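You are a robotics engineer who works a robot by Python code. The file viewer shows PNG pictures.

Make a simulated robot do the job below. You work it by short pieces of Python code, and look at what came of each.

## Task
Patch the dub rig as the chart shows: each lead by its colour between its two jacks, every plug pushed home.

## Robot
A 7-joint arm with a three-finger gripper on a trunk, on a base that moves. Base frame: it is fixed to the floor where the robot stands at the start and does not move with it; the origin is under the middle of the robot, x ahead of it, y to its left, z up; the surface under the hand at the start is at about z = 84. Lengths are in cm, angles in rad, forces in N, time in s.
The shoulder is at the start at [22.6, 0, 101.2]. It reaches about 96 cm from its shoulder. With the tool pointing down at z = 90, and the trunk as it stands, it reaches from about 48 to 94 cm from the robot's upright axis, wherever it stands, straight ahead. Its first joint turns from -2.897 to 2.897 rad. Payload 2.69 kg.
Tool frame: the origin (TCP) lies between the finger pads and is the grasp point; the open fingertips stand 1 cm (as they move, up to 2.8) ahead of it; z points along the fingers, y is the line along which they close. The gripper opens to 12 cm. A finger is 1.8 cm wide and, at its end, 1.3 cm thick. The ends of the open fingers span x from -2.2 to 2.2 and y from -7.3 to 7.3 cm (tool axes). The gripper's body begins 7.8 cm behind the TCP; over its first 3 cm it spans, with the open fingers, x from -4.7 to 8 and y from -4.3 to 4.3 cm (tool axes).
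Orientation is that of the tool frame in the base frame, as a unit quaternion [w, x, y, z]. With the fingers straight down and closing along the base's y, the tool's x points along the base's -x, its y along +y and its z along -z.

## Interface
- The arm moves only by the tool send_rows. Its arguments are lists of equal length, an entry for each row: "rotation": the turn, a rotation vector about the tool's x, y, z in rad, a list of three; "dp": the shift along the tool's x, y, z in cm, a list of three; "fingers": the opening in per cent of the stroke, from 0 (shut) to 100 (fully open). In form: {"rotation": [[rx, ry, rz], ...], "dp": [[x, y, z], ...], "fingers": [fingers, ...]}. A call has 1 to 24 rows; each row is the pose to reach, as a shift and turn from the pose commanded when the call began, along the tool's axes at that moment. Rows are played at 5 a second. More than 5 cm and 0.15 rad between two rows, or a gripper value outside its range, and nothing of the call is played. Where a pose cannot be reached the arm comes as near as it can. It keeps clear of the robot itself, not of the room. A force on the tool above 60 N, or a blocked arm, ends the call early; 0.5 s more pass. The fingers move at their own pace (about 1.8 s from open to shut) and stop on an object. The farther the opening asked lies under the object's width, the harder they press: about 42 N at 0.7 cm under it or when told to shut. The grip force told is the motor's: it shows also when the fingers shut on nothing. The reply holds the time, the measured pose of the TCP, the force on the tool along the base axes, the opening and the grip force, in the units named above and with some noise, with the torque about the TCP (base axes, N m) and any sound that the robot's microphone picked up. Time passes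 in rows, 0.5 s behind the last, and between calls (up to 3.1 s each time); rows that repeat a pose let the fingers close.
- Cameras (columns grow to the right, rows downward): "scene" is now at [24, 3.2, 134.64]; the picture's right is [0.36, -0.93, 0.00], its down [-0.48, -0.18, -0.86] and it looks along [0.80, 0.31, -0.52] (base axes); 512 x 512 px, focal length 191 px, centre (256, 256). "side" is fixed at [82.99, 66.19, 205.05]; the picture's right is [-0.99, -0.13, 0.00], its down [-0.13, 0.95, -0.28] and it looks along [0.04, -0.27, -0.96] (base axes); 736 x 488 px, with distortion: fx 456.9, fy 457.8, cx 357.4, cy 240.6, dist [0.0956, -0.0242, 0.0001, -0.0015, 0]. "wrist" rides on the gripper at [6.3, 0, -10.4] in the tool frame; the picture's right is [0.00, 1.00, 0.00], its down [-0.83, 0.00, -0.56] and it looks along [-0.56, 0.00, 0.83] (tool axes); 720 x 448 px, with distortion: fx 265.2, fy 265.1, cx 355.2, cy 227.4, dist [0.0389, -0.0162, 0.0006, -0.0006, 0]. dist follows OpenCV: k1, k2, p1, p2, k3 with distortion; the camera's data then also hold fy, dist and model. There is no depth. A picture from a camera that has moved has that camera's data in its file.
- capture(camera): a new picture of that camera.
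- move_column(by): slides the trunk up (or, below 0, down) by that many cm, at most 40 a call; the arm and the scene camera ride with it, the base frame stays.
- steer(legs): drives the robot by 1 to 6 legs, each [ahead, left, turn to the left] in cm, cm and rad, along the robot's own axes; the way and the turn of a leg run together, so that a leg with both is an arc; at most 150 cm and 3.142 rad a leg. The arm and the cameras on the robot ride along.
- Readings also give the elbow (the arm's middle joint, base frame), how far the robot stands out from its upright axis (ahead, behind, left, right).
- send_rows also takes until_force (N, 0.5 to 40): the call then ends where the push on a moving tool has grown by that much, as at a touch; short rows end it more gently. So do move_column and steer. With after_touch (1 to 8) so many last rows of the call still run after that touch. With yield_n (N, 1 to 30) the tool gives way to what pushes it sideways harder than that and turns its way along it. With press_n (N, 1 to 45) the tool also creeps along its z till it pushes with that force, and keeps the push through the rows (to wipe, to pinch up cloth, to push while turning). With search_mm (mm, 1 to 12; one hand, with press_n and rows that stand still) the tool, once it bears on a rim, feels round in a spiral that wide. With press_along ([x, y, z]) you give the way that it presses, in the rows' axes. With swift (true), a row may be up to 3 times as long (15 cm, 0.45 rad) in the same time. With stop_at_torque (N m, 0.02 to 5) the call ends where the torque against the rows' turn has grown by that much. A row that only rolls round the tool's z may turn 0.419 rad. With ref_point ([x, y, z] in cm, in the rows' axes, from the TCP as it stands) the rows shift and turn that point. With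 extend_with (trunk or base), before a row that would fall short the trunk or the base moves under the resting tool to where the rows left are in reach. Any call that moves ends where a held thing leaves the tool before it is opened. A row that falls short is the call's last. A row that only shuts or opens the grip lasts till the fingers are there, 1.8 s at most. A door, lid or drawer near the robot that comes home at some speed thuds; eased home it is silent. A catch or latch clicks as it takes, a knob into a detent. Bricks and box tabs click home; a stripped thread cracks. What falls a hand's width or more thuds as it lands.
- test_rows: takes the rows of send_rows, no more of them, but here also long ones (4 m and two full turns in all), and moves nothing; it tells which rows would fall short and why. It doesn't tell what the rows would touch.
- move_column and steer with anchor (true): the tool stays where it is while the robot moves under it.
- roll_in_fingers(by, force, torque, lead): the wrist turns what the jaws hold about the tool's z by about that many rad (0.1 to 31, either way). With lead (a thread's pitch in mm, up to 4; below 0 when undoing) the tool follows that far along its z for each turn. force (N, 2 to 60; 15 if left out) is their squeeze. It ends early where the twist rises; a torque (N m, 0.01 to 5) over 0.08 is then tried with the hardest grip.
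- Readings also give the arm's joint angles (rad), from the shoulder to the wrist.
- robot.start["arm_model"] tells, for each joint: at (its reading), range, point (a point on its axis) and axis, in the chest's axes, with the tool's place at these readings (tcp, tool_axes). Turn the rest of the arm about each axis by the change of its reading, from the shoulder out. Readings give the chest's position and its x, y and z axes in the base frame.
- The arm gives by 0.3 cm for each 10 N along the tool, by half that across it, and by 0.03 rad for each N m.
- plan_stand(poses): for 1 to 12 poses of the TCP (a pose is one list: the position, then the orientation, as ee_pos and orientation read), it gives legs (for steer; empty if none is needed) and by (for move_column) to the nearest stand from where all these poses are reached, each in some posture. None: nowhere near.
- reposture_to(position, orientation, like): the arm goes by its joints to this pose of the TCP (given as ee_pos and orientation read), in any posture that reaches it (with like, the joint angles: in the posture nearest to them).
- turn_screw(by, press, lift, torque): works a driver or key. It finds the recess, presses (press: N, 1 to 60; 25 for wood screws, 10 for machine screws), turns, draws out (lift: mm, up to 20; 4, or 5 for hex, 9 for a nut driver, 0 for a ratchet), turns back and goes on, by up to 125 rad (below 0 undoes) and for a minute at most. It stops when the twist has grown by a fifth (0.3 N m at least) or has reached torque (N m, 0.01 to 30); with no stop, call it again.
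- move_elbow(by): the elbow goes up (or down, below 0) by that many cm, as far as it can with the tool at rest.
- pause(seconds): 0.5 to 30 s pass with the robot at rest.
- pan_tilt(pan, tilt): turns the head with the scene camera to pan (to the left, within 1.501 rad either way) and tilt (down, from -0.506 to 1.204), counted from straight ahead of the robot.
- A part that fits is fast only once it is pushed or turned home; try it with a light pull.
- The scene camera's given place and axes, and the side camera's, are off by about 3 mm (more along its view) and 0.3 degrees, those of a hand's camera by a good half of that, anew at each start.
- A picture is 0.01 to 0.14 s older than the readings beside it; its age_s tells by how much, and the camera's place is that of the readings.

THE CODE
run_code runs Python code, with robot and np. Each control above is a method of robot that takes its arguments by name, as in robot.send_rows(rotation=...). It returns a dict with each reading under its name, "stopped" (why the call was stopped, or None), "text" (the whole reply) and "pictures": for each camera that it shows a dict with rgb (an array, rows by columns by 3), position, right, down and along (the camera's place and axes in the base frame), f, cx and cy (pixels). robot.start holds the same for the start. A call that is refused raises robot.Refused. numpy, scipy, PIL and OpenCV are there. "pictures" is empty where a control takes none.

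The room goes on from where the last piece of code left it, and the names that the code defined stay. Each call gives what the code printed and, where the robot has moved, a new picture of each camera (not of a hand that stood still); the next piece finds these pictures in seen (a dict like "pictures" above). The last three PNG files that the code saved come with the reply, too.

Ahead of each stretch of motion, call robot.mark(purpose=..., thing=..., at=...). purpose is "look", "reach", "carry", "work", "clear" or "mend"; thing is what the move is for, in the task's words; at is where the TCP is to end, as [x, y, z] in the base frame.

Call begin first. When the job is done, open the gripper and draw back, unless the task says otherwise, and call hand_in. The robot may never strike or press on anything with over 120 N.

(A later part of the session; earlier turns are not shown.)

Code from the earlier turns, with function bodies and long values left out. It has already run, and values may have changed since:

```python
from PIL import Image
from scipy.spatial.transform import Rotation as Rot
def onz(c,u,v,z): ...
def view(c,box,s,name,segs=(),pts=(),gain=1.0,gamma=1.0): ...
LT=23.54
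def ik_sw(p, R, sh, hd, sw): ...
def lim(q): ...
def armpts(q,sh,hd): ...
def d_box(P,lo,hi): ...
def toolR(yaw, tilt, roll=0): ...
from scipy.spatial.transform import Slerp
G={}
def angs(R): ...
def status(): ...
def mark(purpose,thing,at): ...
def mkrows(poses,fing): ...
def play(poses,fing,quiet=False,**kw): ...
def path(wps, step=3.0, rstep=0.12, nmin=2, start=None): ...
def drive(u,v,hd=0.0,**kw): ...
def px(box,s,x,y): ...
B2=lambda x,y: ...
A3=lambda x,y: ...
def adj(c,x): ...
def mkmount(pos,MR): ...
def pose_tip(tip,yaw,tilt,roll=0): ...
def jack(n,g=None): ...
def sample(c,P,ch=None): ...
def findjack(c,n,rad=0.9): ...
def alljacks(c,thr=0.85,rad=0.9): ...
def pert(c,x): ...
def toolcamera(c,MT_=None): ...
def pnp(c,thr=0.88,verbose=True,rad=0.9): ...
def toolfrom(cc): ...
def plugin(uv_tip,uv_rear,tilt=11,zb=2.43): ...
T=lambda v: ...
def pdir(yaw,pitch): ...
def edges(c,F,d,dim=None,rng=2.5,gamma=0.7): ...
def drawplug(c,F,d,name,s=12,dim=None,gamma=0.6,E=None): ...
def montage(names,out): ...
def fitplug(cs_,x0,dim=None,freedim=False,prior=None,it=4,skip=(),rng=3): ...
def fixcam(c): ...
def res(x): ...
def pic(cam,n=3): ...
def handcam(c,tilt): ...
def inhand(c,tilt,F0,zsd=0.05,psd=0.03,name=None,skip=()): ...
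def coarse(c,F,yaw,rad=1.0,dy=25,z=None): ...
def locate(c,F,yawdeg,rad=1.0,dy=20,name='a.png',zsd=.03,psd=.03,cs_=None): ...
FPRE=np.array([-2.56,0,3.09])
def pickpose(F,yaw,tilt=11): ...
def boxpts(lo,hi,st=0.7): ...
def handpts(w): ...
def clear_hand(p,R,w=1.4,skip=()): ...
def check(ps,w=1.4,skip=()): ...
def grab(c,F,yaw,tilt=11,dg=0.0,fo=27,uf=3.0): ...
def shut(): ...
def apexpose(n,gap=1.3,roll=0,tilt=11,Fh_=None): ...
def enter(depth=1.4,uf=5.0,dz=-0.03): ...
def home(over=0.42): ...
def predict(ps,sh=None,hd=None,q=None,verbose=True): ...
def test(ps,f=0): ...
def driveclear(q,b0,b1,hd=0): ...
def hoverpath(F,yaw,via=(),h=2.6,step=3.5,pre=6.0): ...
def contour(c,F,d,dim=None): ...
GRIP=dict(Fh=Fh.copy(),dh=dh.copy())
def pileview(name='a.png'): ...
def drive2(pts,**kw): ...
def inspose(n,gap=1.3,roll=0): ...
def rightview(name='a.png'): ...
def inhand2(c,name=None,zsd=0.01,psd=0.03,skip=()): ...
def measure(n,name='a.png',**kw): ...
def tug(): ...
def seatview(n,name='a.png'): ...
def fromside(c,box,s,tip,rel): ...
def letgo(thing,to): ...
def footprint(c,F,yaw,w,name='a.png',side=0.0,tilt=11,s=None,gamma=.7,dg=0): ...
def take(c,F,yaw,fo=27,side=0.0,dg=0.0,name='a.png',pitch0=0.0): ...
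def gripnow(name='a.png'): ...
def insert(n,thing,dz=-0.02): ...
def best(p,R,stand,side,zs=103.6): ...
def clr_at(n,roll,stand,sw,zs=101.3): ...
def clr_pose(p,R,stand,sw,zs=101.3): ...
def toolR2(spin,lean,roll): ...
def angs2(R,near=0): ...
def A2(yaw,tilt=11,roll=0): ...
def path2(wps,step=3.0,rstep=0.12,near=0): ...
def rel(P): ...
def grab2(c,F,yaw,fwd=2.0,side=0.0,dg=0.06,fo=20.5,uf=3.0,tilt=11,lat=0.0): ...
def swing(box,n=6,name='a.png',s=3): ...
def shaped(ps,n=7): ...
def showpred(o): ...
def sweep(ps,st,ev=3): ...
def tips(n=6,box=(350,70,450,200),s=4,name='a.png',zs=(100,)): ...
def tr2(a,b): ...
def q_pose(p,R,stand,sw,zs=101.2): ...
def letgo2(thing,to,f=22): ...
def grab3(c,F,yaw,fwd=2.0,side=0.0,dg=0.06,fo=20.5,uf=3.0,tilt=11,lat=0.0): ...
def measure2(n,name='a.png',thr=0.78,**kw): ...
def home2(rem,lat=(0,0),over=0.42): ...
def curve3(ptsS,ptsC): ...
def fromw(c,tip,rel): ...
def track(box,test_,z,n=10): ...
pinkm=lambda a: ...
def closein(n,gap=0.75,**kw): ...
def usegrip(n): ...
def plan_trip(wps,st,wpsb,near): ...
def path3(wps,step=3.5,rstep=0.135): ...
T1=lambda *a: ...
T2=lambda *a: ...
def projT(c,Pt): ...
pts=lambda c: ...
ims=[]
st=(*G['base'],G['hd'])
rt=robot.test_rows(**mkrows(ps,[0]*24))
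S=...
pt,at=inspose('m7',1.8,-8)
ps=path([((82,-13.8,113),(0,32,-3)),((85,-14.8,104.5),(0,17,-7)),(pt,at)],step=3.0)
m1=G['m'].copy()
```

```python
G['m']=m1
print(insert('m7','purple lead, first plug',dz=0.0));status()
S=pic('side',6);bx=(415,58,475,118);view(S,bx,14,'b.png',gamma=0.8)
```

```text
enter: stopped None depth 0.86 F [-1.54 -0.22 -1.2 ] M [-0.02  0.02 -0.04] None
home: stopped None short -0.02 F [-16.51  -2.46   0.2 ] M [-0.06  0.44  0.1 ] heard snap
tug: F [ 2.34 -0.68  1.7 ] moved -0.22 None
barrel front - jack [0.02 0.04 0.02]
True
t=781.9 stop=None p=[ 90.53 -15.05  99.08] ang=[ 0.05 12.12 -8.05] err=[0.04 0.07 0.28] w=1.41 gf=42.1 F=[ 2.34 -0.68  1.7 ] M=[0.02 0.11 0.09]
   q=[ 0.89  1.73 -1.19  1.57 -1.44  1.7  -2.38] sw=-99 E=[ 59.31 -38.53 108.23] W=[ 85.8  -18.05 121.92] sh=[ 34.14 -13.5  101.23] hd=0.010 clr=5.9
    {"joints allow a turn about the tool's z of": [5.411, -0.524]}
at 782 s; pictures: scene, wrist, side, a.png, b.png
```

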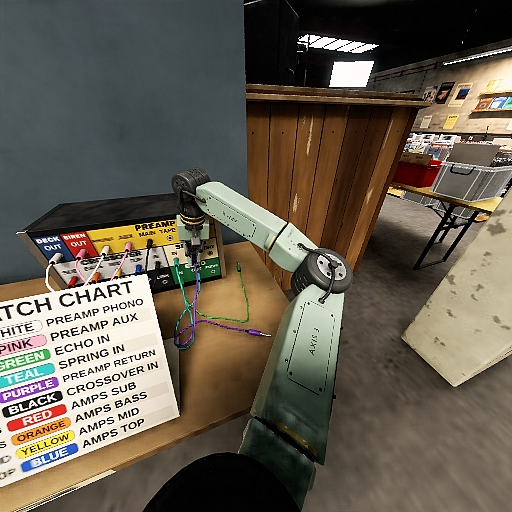

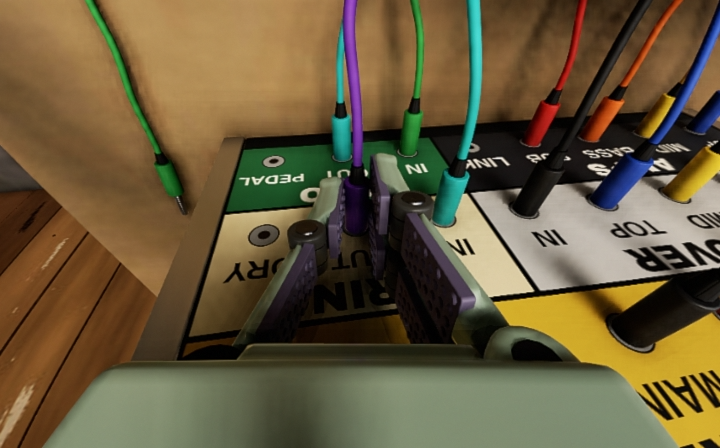

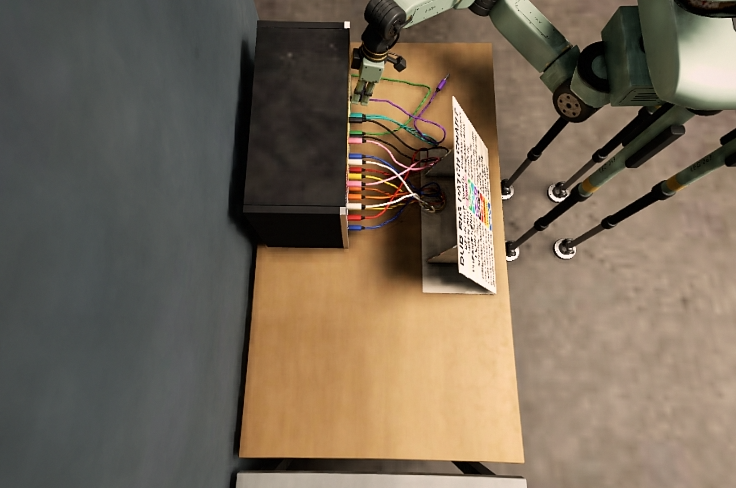

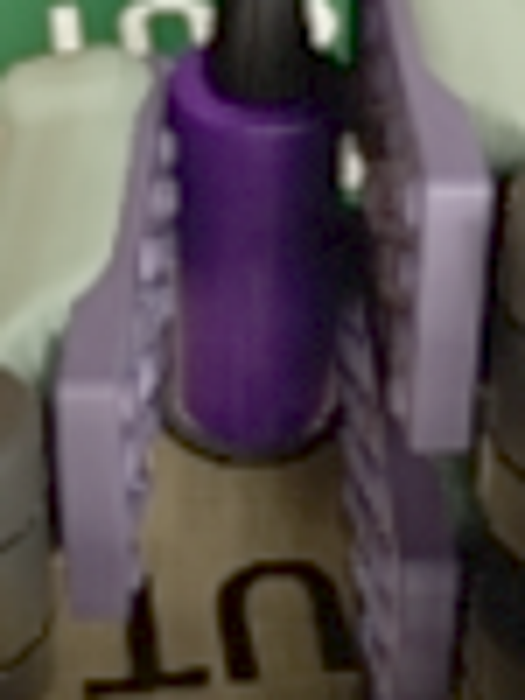

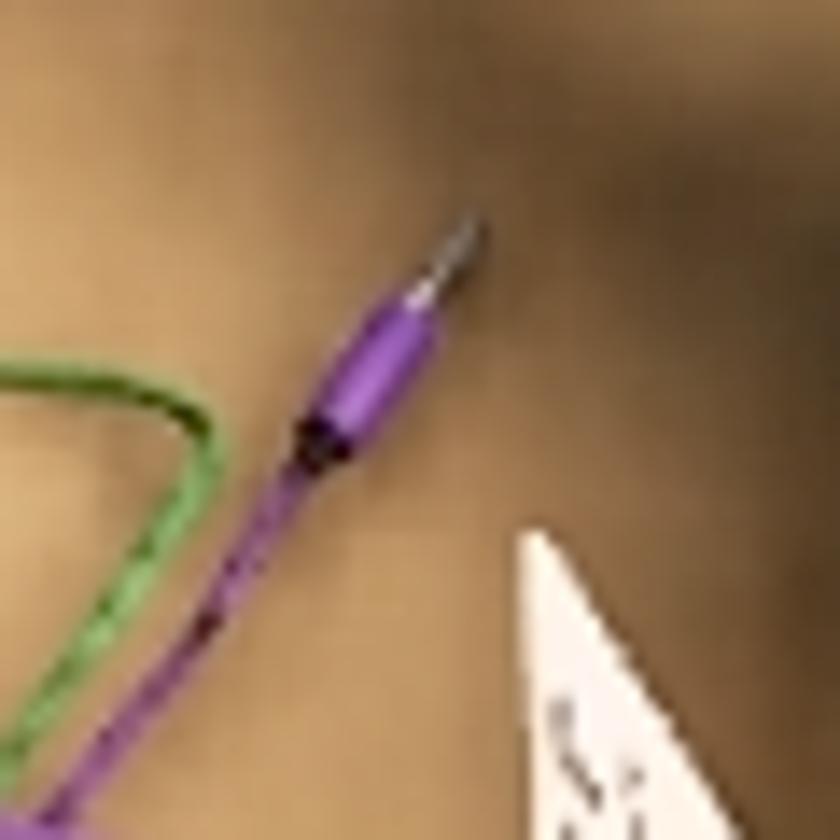

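```python
F0,yw=fromside(S,bx,14,(483,215),(300,470));print(F0,yw)
pg,Rg=pickpose(F0,yw)
letgo2('purple lead, first plug',(85.5,-16,106),f=24)
p=G['pc'].copy()
wps=[(p+[-1.2,-0.3,2],tuple(angs2(G['Rc'],0))),((85.5,-16.5,105),(-5,15,-6)),((80,-22,106),(-48,11,0)),((73,-26,102),(-90,2,6)),((pg+[0.3,0.5,8]),A2(yw)),(pg+[0,0,2.8],A2(yw))]
ps=path2(wps,step=3.6,rstep=0.135)
check(ps,2.9,skip=('m7',));o=predict(ps)
assert len(o)==len(ps) and min(x[2] for x in o)>4
mark('reach','purple lead, second plug',pg)
play(ps,[24]*5+[21]*(len(ps)-5))
Wh=pic('wrist',4);G['colour']=False;F,yw=locate(Wh,F0,yw,rad=1.2,psd=.1,zsd=.005);G['colour']=True
footprint(Wh,F,yw,2.53,'b.png',side=-0.15,dg=.06)
```

```text
[ 65.92 -28.88  84.66] -123.26804931772254
n 22 {'rig': (0.8, 0), 'm6': (2.6, 0), 'wrist-chart': 15.8}
pred q_end [ 1.45  2.05 -1.45  2.2  -1.16  1.57 -0.24] sw [-99, -97, -93, -88, -84, -78, -69, -67] -67 min clr 7.1 min lim 0.06
t=787.5 stop=None p=[ 67.56 -26.21  90.11] ang=[-123.     11.05   -0.15] err=[-0.06  0.08  0.18] w=2.52 gf=0.1 F=[ 0.05 -0.41 -0.1 ] M=[ 0.01  0.01 -0.01]
   q=[ 1.41  1.9  -1.38  2.2  -1.23  1.71 -0.18] sw=-77 E=[ 43.15 -46.27 113.62] W=[ 70.16 -22.21 113.25] sh=[ 34.12 -13.51 101.21] hd=0.010 clr=10.0
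    {"joints allow a turn about the tool's z of": [0.524, -2.793]}
plug F [ 66.01 -28.79  84.66] yaw,pitch [-122.88   -0.63] rms 0.32
at 788 s; pictures: scene, wrist, side, a.png, b.png
```

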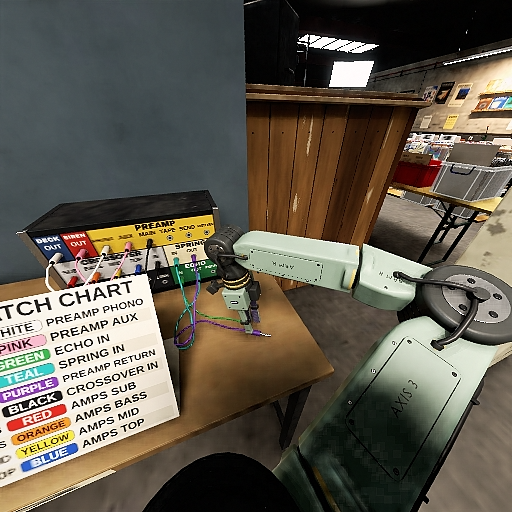

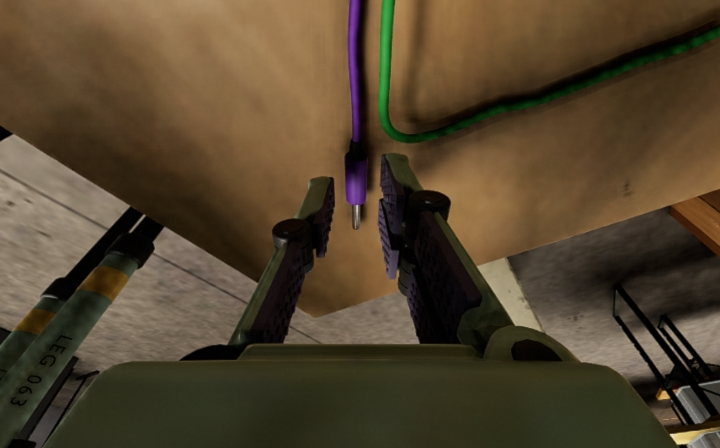

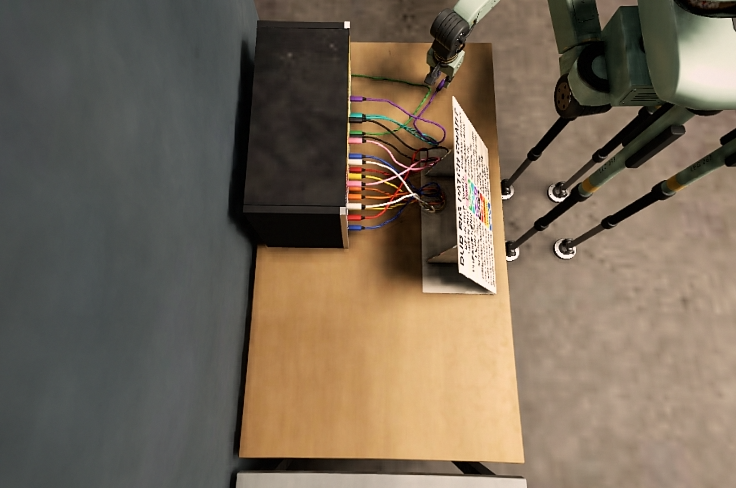

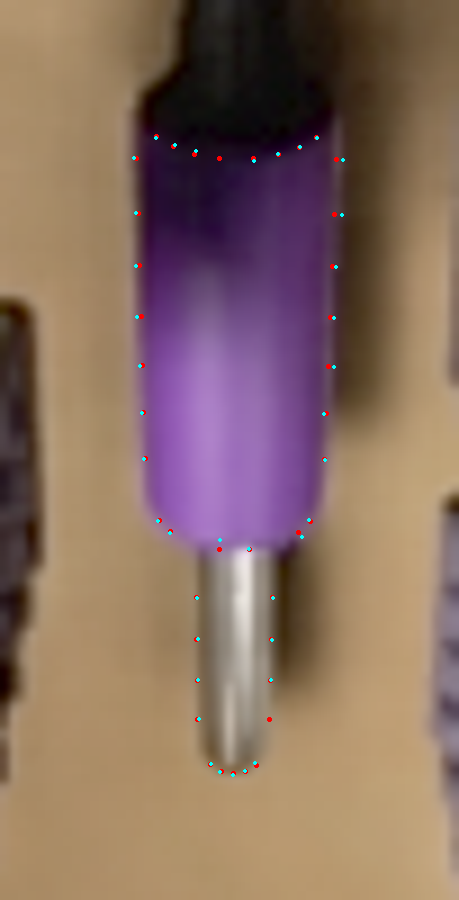

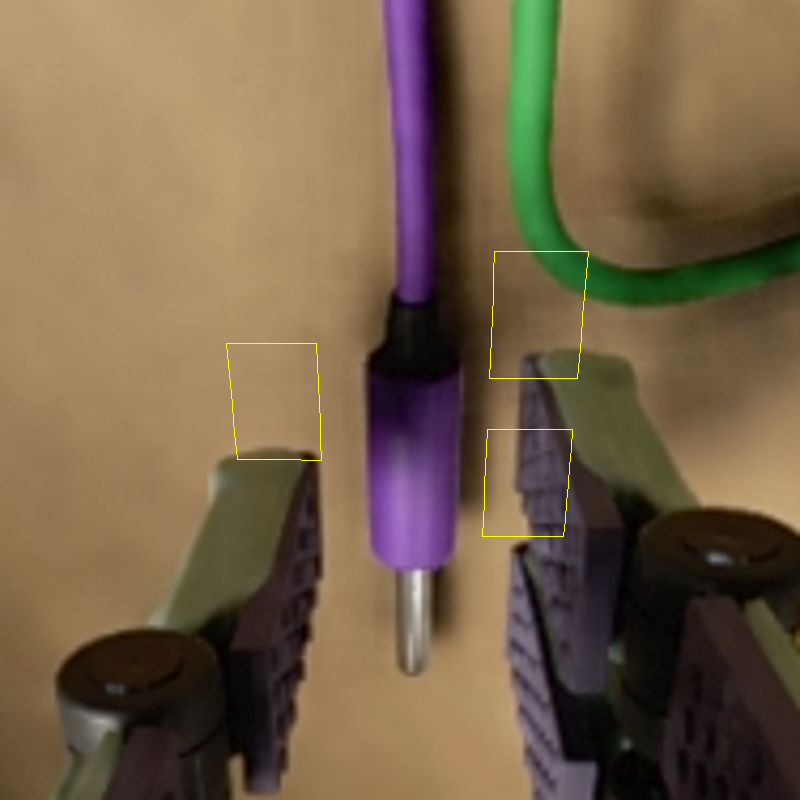

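```python
ok=grab3(Wh,F,yw,fwd=1.2,side=-0.1,fo=21)
print(ok)
c=pic('wrist',4);view(c,(300,120,440,270),6,'b.png',gamma=0.7);zt=toolfrom(c)[0][2];print('z',zt)
if G['r']['stopped'] and abs(zt-87.15)<0.25:
    G['colour']=False;print(gripnow());G['colour']=True
print(GRIP)
```

```text
delta [-0.11  0.08 -2.82]
17 touch [ 67.53 -25.98  87.19] [0.13 0.29 0.6 ] [0.02 0.22 0.08]
True
z 87.11956736461434
t=792.8 stop=None p=[ 67.53 -25.98  87.18] ang=[-123.48   11.04    0.47] err=[0.   0.   0.12] w=1.44 gf=42.2 F=[ 0.77 -0.29  2.7 ] M=[-0.04 -0.01  0.  ]
   q=[ 1.4   1.87 -1.45  2.22 -1.28  1.68 -0.15] sw=-77 E=[ 43.68 -46.56 112.36] W=[ 70.26 -22.11 110.39] sh=[ 34.11 -13.5  101.22] hd=0.010 clr=9.8
    {"joints allow a turn about the tool's z of": [1.047, -2.793]}
in hand: F [-2.63 -0.02  2.92] yaw,pitch [-1.03 -1.27] dz -0.0 rms 0.26
True
{'Fh': array([-2.63, -0.02,  2.92]), 'dh': array([-0.98, -0.02,  0.21])}
at 793 s; pictures: scene, wrist, side, b.png, a.png
```

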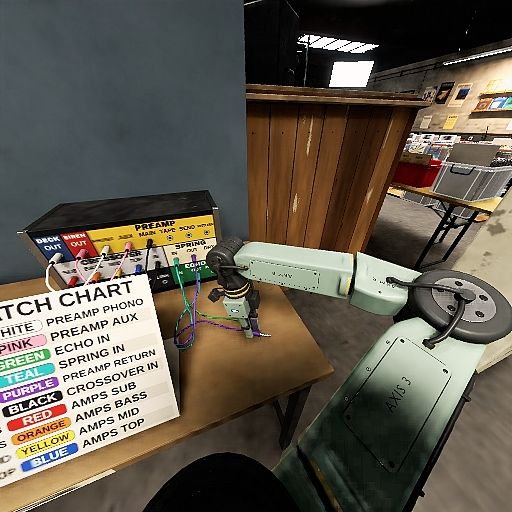

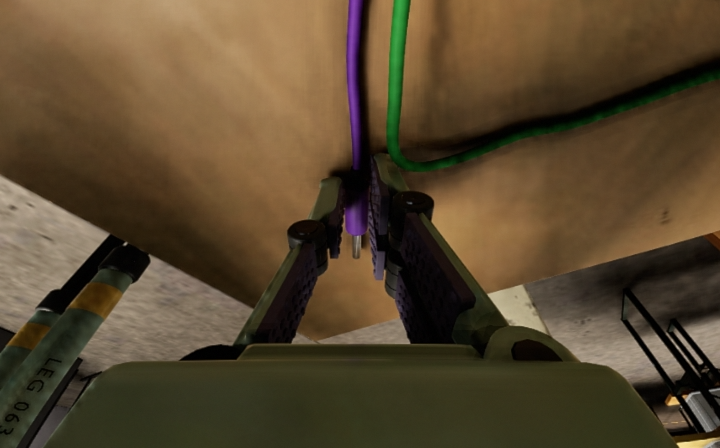

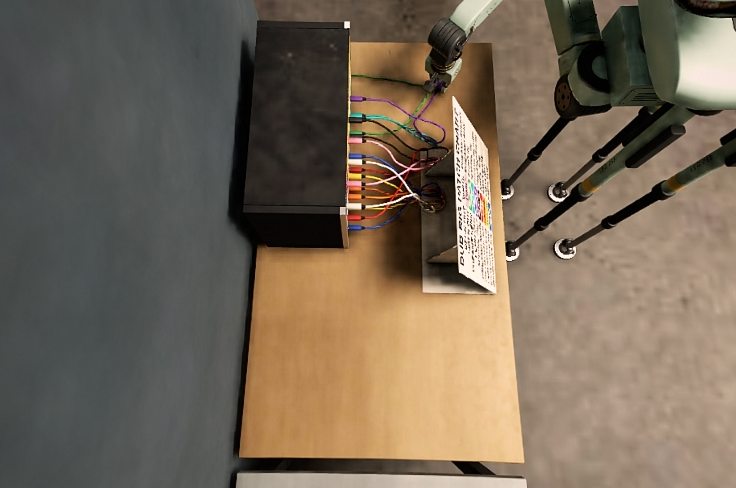

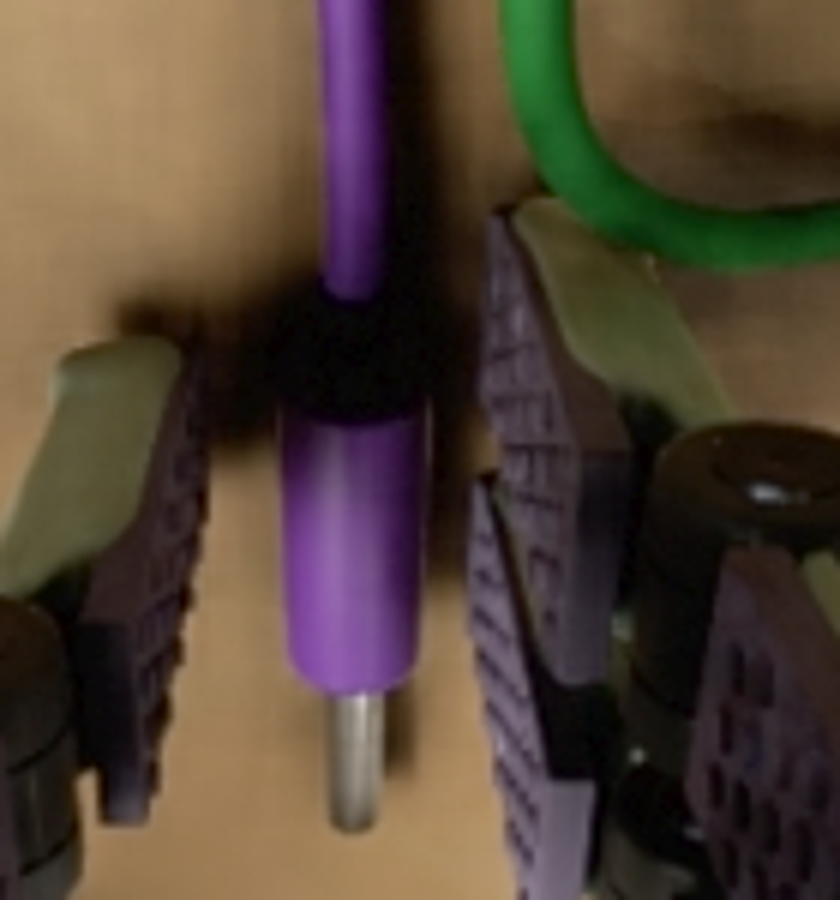

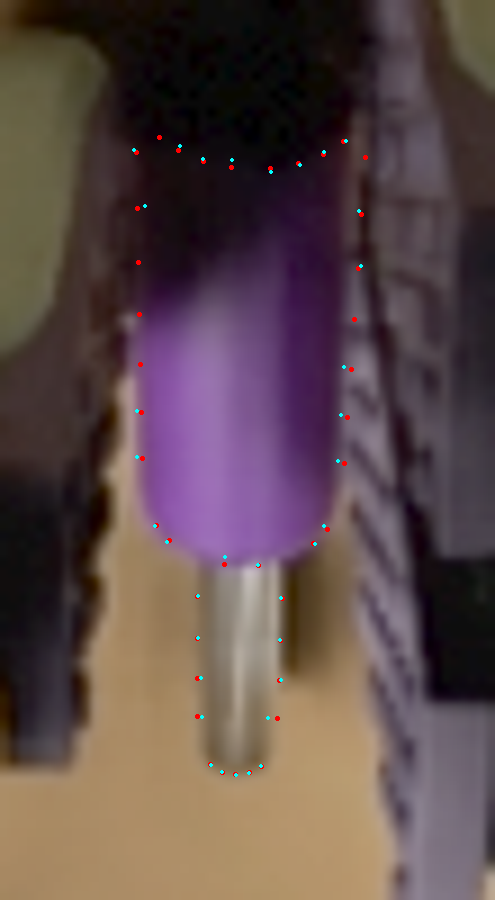

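```python
pt,at=inspose('t8',1.8,0)
p=G['pc'].copy();a0=angs(G['Rc'])
ps=path([(p+[-0.2,-0.2,4],tuple(a0)),((71,-25,99),(-85,12,0)),((78,-23,106),(-38,13,0)),((83.5,-20.8,107.6),(-6,12.5,0)),(pt,at)],step=3.3,rstep=0.135)
check(ps);o=predict(ps)
assert len(o)==len(ps)
mark('carry','purple lead, second plug',pt)
play(ps,0)
m=measure2('t8',thr=0.85,skip=('bs',));m1=G['m'].copy();usegrip('t8')
```

```text
n 19 {'rig': (5.2, 18), 'wrist-chart': 15.5}
pred q_end [ 0.98  1.83 -1.05  1.6  -1.41  1.9  -2.42] sw [-77, -79, -83, -88, -92, -97, -100] -100 min clr 10.0 min lim 0.07
t=797.1 stop=None p=[ 85.59 -20.28 107.2 ] ang=[-0.35 12.55 -0.1 ] err=[-0.01 -0.14  0.03] w=1.44 gf=41.9 F=[-0.23 -0.27 -0.6 ] M=[-0.01 -0.03  0.01]
   q=[ 1.    1.88 -1.09  1.6  -1.37  1.85 -2.42] sw=-96 E=[ 55.38 -40.03 113.64] W=[ 80.53 -20.06 130.29] sh=[ 34.12 -13.51 101.26] hd=0.010 clr=15.7
    {"joints allow a turn about the tool's z of": [5.411, -0.524]}
pnp ['b5', 't6', 't8'] corr [ 0.05  0.06 -0.11] [ 0.07 -0.14 -0.01] rms px 0.07
in hand: F [-2.62 -0.07  2.92] yaw,pitch [-1.13 -1.3 ] was [-2.63 -0.02  2.92] [-1.03 -1.27] rms 0.27
tool [ 85.43 -20.14 107.16] [ 0.   12.78 -0.28] jack-apex [ 1.95  0.04 -0.04] plug yaw,pitch [-1.12  0.47]
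m [ 1.94 -0.03 -0.05]
at 797 s; pictures: scene, wrist, side, a.png
```

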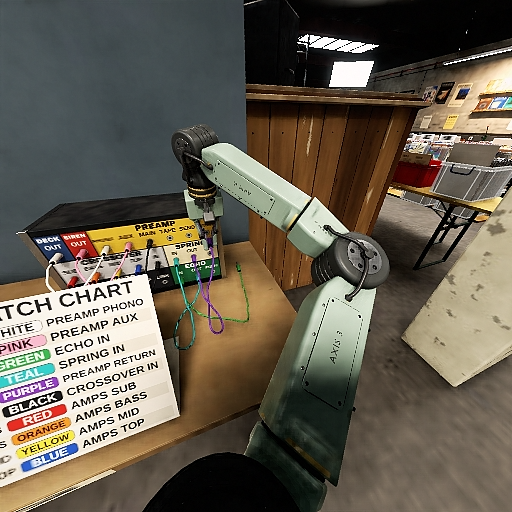

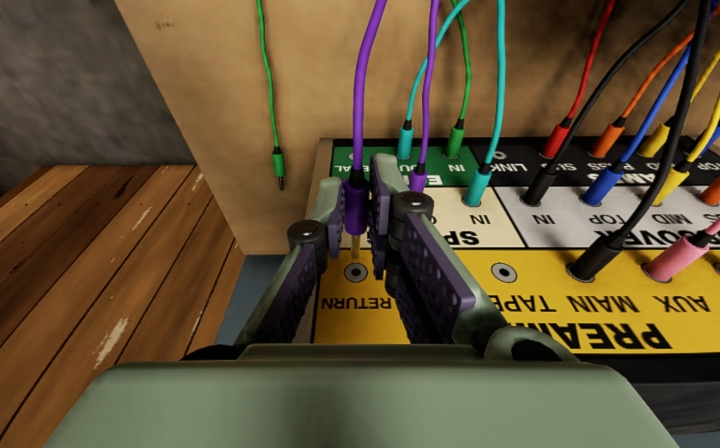

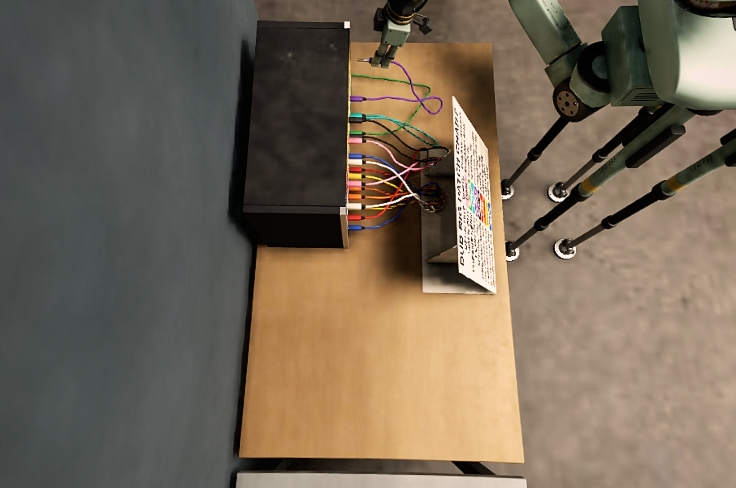

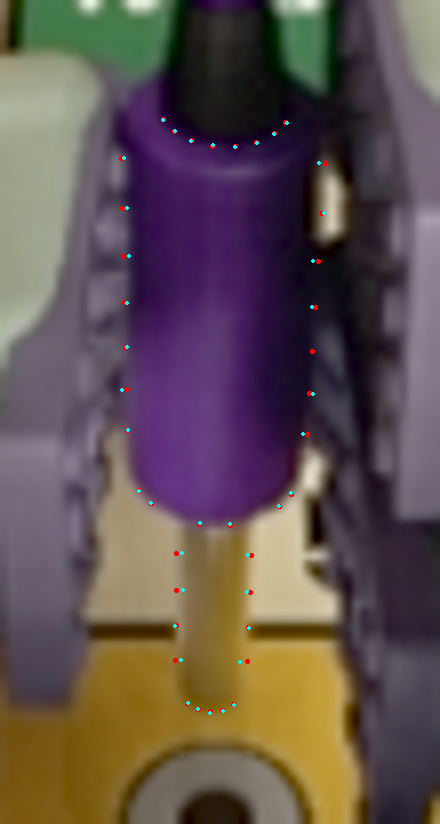

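```python
G['m']=m1
ok=insert('t8','purple lead, second plug',dz=0.0);print(ok);status()
Wh=pic('wrist',5);view(Wh,(230,60,340,200),7,'b.png',gamma=0.7)
```

```text
enter: stopped None depth 0.94 F [-2.88 -1.37 -0.6 ] M [-0.03  0.04 -0.1 ] None
home: stopped None short 0.0 F [-17.81  -2.4    0.  ] M [-0.06  0.43 -0.03] heard snap
tug: F [ 4.45 -2.35  2.1 ] moved -0.07 None
barrel front - jack [0.02 0.09 0.03]
True
t=802.5 stop=None p=[ 90.47 -20.23 107.19] ang=[-0.12 12.55 -0.07] err=[ 0.15 -0.12  0.07] w=1.44 gf=41.8 F=[ 4.45 -2.35  2.1 ] M=[-0.03  0.    0.  ]
   q=[ 0.89  1.89 -1.15  1.42 -1.43  1.84 -2.52] sw=-96 E=[ 58.13 -37.43 114.07] W=[ 85.35 -20.07 130.38] sh=[ 34.13 -13.57 101.28] hd=0.010 clr=13.3
    {"joints allow a turn about the tool's z of": [5.585, -0.349]}
at 803 s; pictures: scene, wrist, side, a.png, b.png
```

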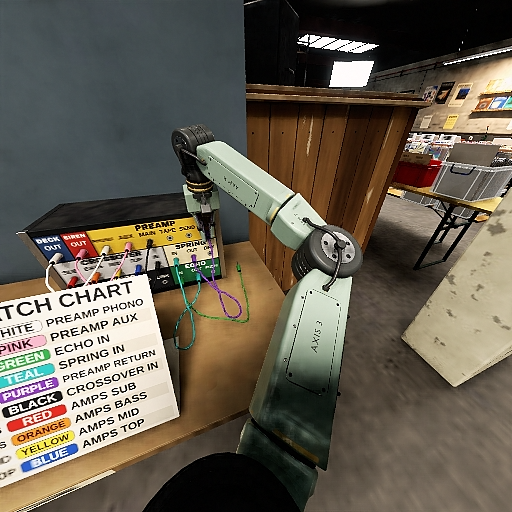

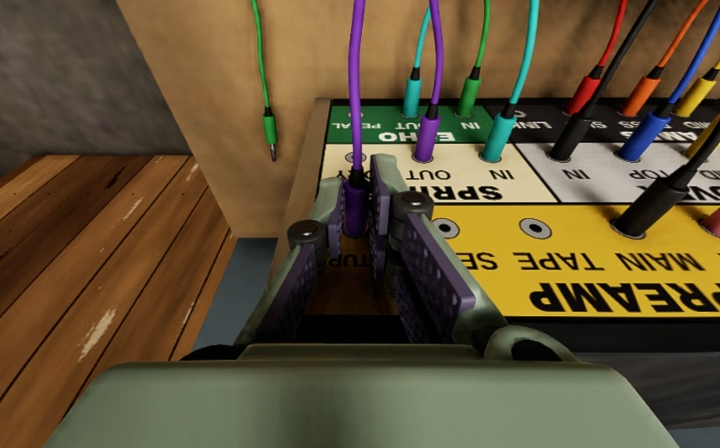

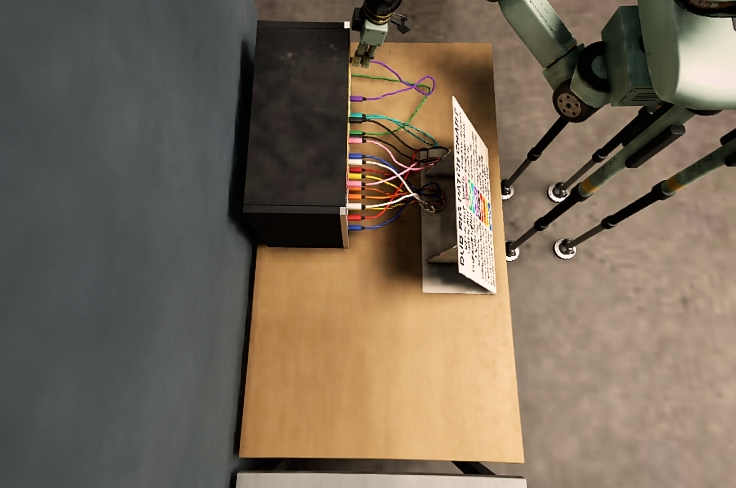

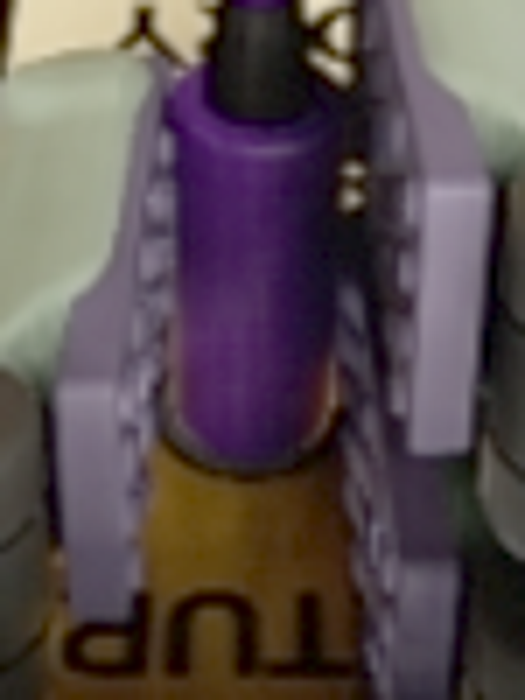

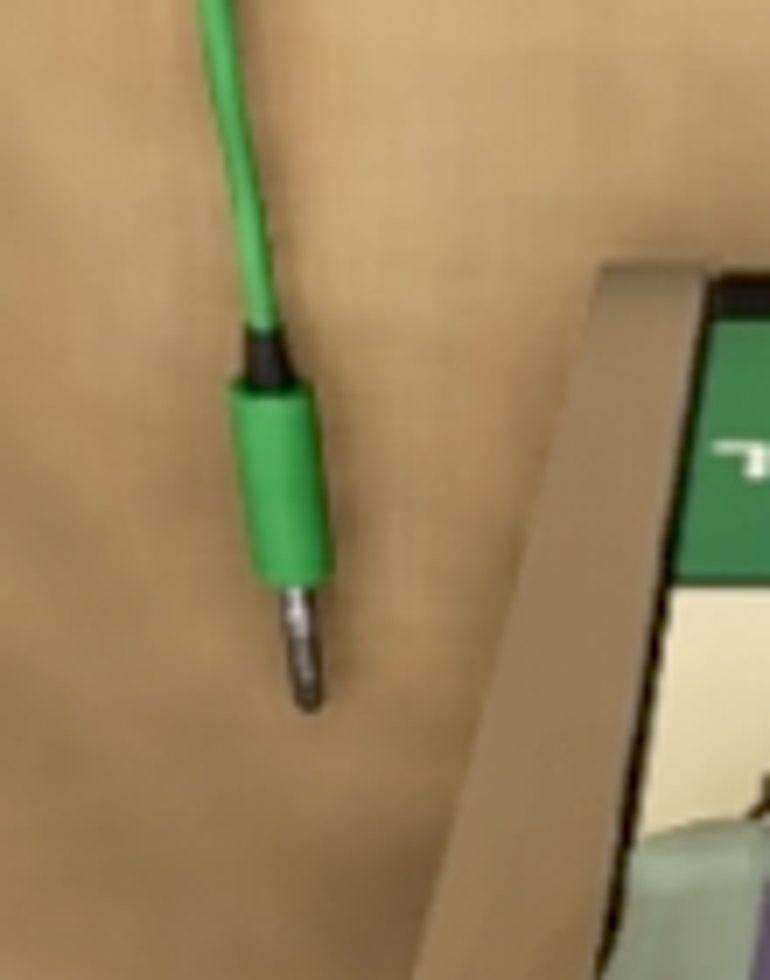

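```python
cc=pnp(Wh);bx=(230,60,340,200)
f1,y1=fromw(cc,px(bx,7,310,712),px(bx,7,262,330));print(f1,y1)
F0,yw=locate(cc,f1,y1,rad=.8,zsd=.005,psd=.05,name='a.png')
pg,Rg=pickpose(F0,yw);print(pg)
for w in (1.4,2.6):
    print({k:round(float(v),1) for k,v in clear_hand(pg,Rg,w).items() if v<8})
st=(*G['base'],G['hd']);print([clr_pose(pg,Rg,st,-sw) for sw in (70,80,90,100,110)])
print('wrist',pg-LT*Rg[:,2])
```

```text
pnp ['t6', 't7'] corr [0.07 0.   0.09] [ 0.02 -0.02 -0.02] rms px 0.01
[ 98.72 -30.99  84.66] -6.561273413856029
plug F [ 98.71 -30.96  84.66] yaw,pitch [-6.92 -1.75] rms 0.32
[ 95.63 -30.59  87.13]
{'rig': 1.1, 't8': 5.7}
{'rig': 1.1, 't8': 5.7}
[(16.8, 0.9, 0.26, 0.97), (15.8, 0.9, 0.37, 0.99), (14.1, 0.9, 0.4, 0.98), (12.0, 0.9, 0.37, 0.97), (8.9, 0.9, 0.27, 0.93)]
wrist [ 91.17 -30.05 110.24]
at 803 s; pictures: a.png
```

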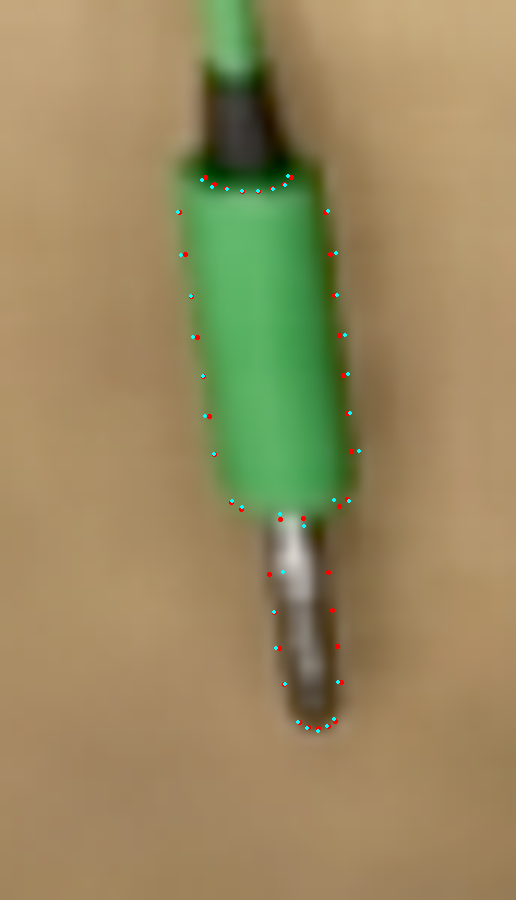

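```python
def drumclr(q,sh,hd):
    E,W,R,p=armpts(q,sh,hd);f=(W-E)/np.linalg.norm(W-E);a=np.cross(f,R[:,2]);a/=np.linalg.norm(a);b=np.cross(a,f)
    th=np.linspace(0,6.283,36);P=np.vstack([W+s*a+4.6*(np.cos(th)[:,None]*f+np.sin(th)[:,None]*b) for s in (-5,-2.5,0,2.5,5)])
    return round(float(d_box(P,(93.2,-24.8,84),(116,23,113.3)).min()),1)
def pickpose_r(F,yaw,roll):
    R=T1(yaw,11,roll);return np.array(F)-R@FPRE,R
def tiplow(p,R,w):
    P=[(x,y,2.75) for x in (-2.2,2.2) for y in (w/2,w/2+1.3)];Q=[(x,y,2.75) for x in (-.9,.9) for y in (-w/2,-w/2-1.3)]
    return np.round([(p+np.array(P)@R.T)[:,2].min(),(p+np.array(Q)@R.T)[:,2].min()],2)
for roll in (0,-5,-7,-9):
    pg,Rg=pickpose_r(F0,yw,roll)
    qs=[[q for q in ik_sw(pg,Rg,G['sh'],G['hd'],np.radians(-sw)) if q[1]>0 and q[5]>0][0] for sw in (80,95,110)]
    print(roll,np.round(pg,2),'hand',round(float(clear_hand(pg,Rg,2.5)['rig']),1),'drum',[drumclr(q,G['sh'],G['hd']) for q in qs],'lim',[round(float(lim(q)),2) for q in qs],'tips',tiplow(pg,Rg,2.5),tiplow(pg,Rg,1.4))
pg,Rg=pickpose_r(F0,yw,-7)
p=G['pc'].copy()
ps=path([(p+[-1.3,-0.1,2],tuple(angs(G['Rc']))),((86,-23,112),(-2,14,-3)),((85.5,-31,109),(-5,13,-7)),((89,-34,100),(yw,11,-8)),((94,-32.3,93.5),(yw,11,-7)),(pg+[0,-0.15,2.8],(yw,11,-7))],step=3.2)
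check(ps,2.9,skip=('t8',));o=predict(ps);showpred(o);print([drumclr(x[0],G['sh'],G['hd']) for x in o]);print([round(float(clear_hand(*x,2.9)['rig']),1) for x in ps]);print([round(float(clear_hand(*x,2.9)['t8']),1) for x in ps])
```

```text
0 [ 95.63 -30.59  87.2 ] hand 1.1 drum [0.0, 0.0, 0.0] lim [0.37, 0.39, 0.27] tips [84.09 84.33] [84.09 84.33]
-5 [ 95.61 -30.81  87.2 ] hand 2.0 drum [1.5, 1.4, 1.5] lim [0.34, 0.36, 0.31] tips [84.2  84.11] [84.15 84.16]
-7 [ 95.6  -30.89  87.19] hand 2.4 drum [2.4, 2.3, 2.4] lim [0.32, 0.35, 0.33] tips [84.24 84.03] [84.18 84.09]
-9 [ 95.59 -30.98  87.17] hand 2.7 drum [3.3, 3.2, 3.2] lim [0.3, 0.33, 0.33] tips [84.29 83.94] [84.2  84.02]
n 14 {'rig': (1.1, 0), 'wrist-chart': 28.6}
pred q_end [ 0.98  1.57 -1.25  1.32 -1.63  1.65 -2.67] sw [-96, -99, -103, -105, -105, -105, -105] -105 min clr 3.3 min lim 0.11
sw [-96, -96, -99, -102, -103, -105, -105, -105, -105, -105, -105, -105, -105, -105]
clr [14.4, 16.9, 17.5, 17.5, 17.4, 17.3, 17.0, 14.9, 12.8, 10.4, 7.8, 5.4, 3.9, 3.3]
q5 [-1.4, -1.4, -1.3, -1.4, -1.4, -1.4, -1.4, -1.4, -1.5, -1.5, -1.5, -1.6, -1.6, -1.6]
lim [0.15, 0.13, 0.12, 0.11, 0.12, 0.13, 0.16, 0.19, 0.22, 0.25, 0.28, 0.31, 0.33, 0.34]
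[14.9, 17.3, 19.7, 20.2, 20.1, 19.4, 17.2, 14.7, 12.2, 9.4, 6.6, 4.1, 3.0, 2.5]
[1.1, 2.7, 4.4, 4.8, 5.0, 6.1, 6.6, 6.8, 6.7, 6.0, 5.0, 3.9, 3.0, 2.5]
[0.8, 2.3, 4.3, 4.8, 6.0, 7.8, 8.9, 9.5, 9.9, 9.5, 8.4, 7.8, 7.2, 7.0]
at 803 s; pictures: none, as the robot has not moved
```

```python
letgo2('purple lead, second plug',(86,-23,112),f=24)
p=G['pc'].copy()
ps=path([(p+[-1.3,-0.1,2],tuple(angs(G['Rc']))),((86,-23,112),(-2,14,-3)),((85.5,-31,109),(-5,13,-7)),((89,-34,100),(yw,11,-8)),((94,-32.3,93.5),(yw,11,-7)),(pg+[0,-0.15,2.8],(yw,11,-7))],step=3.0)
mark('reach','green lead, second plug',pg)
play(ps,[24]*5+[22]*(len(ps)-5))
print('drum',drumclr(G['q'],G['sh'],G['hd']))
Wh=pic('wrist',4);F,yw=locate(Wh,F0,yw,rad=.8,psd=.1,zsd=.005)
G['colour']=False;F_,yw_=locate(Wh,F,yw,rad=.4,psd=.1,zsd=.005,name='b.png');G['colour']=True
```

```text
t=806.7 stop=None p=[ 95.54 -31.05  90.01] ang=[-7.09 10.9  -6.82] err=[-0.06 -0.01  0.02] w=2.63 gf=0.0 F=[-1.08  0.23  0.3 ] M=[-0.03  0.    0.  ]
   q=[ 1.    1.65 -1.36  1.32 -1.52  1.57 -2.67] sw=-97 E=[ 56.6  -41.59 104.89] W=[ 90.82 -33.04 112.89] sh=[ 34.06 -13.54 101.21] hd=0.010 clr=3.1
    {"joints allow a turn about the tool's z of": [5.76, -0.349]}
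drum 2.2
plug F [ 98.93 -31.08  84.66] yaw,pitch [-6.78  0.1 ] rms 0.3
plug F [ 98.82 -31.07  84.66] yaw,pitch [-7.13  2.26] rms 0.44
at 807 s; pictures: scene, wrist, side, a.png, b.png
```

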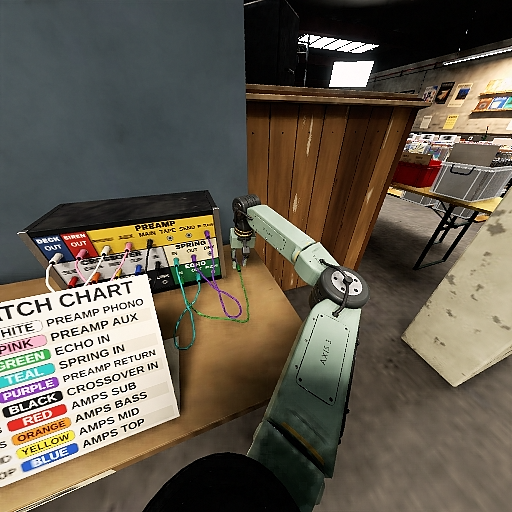

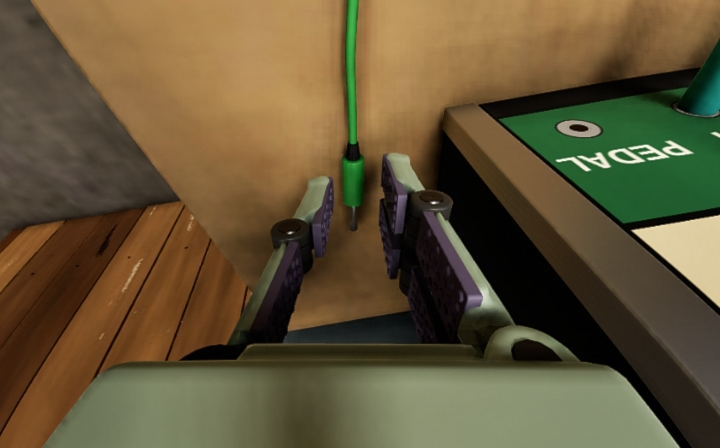

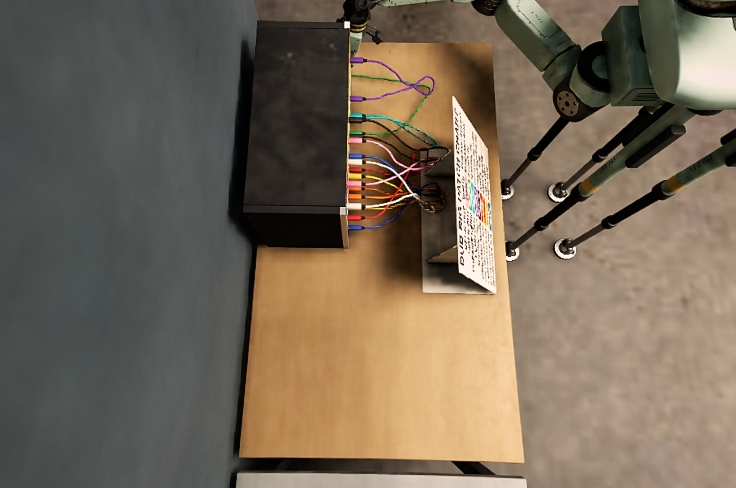

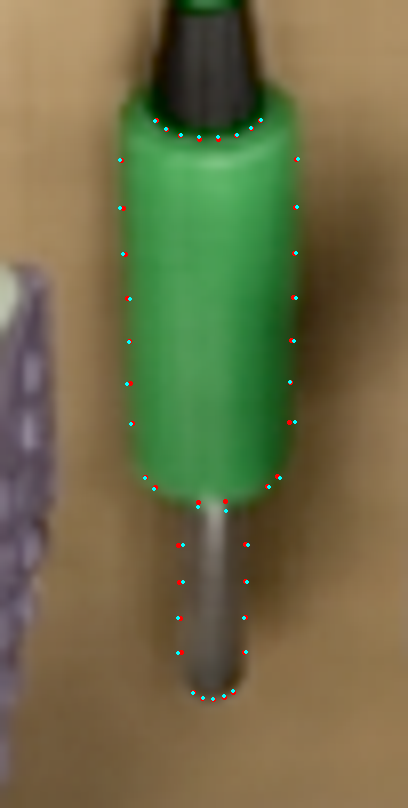

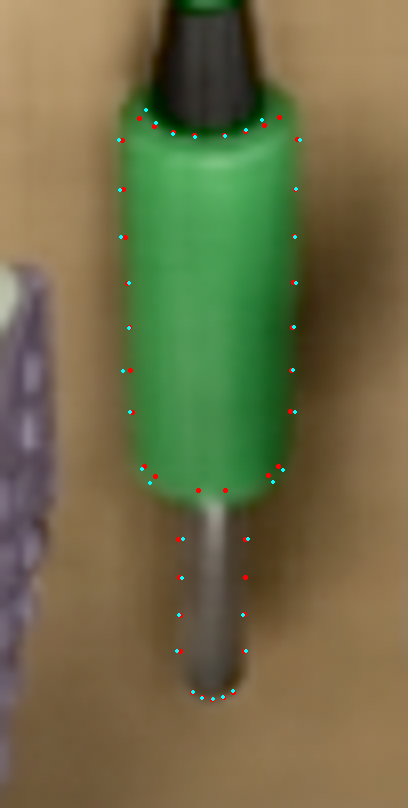

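```python
def grab_r(c,F,yaw,roll,dg=0.08,fo=22,uf=3.0):
    pt,Rt=toolfrom(c);pg,Rg=pickpose_r(F,yaw,roll);pg=pg-dg*pdir(np.radians(yaw),0);d=pg-pt
    p=G['pc'].copy();Rn=Rg@Rt.T@G['Rc'];H=-d[2];print('delta',d)
    zs=[z for z in (H-0.5*k for k in range(1,30)) if z>0.55]+[0.42,0.26,0.13,0.02,-0.08,-0.18,-0.28,-0.38]
    sl=Slerp([0,1],Rot.from_matrix([G['Rc'],Rn]))
    ps=[(p+[d[0]*min(1,(i+1)/2),d[1]*min(1,(i+1)/2),z-H],sl(min(1,(i+1)/2)).as_matrix()) for i,z in enumerate(zs)]
    r=play(ps,fo,until_force=uf,quiet=True);print('touch' if r['stopped'] else 'NO TOUCH',G['p'],G['F']);return bool(r['stopped']) and abs(G['p'][2]-87.2)<0.3
if grab_r(Wh,F,yw,-7):
    c=pic('wrist',4);Fb,yb=locate(c,F,yw,rad=.4,psd=.1,zsd=.005,name=None);pt_,Rt_=toolfrom(c);print('before shut, in tool',Rt_.T@(Fb-pt_),pt_)
    print(gripnow());c=G['Wg']
    Fb,yb=locate(c,Fb,yb,rad=.4,psd=.1,zsd=.005,name='b.png');pt_,Rt_=toolfrom(c);print('after shut, in tool',Rt_.T@(Fb-pt_),pt_)
print(GRIP)
```

```text
delta [ 0.23  0.07 -2.85]
touch [ 95.82 -30.95  87.21] [ 0.08  0.7  -0.1 ]
plug F [ 98.85 -31.01  84.66] yaw,pitch [-6.49 -0.33] rms 0.38
before shut, in tool [-2.56 -0.02  3.06] [ 95.74 -30.94  87.15]
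t=811.0 stop=None p=[ 95.78 -31.    87.18] ang=[-7.29 11.13 -6.96] err=[-0.05 -0.04  0.1 ] w=1.43 gf=41.5 F=[1.3  0.75 3.1 ] M=[ 0.02 -0.01  0.01]
   q=[ 1.01  1.62 -1.39  1.34 -1.55  1.52 -2.66] sw=-96 E=[ 56.47 -41.83 103.46] W=[ 90.95 -33.1  110.04] sh=[ 34.05 -13.53 101.21] hd=0.010 clr=3.1
    {"joints allow a turn about the tool's z of": [5.585, -0.349]}
in hand: F [-2.46 -0.03  2.88] yaw,pitch [-0.39 -1.23] dz -0.0 rms 0.3
True
plug F [ 98.64 -31.06  84.66] yaw,pitch [-7.12 -0.37] rms 0.35
after shut, in tool [-2.55 -0.03  3.03] [ 95.53 -30.97  87.11]
{'Fh': array([-2.46, -0.03,  2.88]), 'dh': array([-0.98, -0.01,  0.21])}
at 811 s; pictures: scene, wrist, side, a.png, b.png
```

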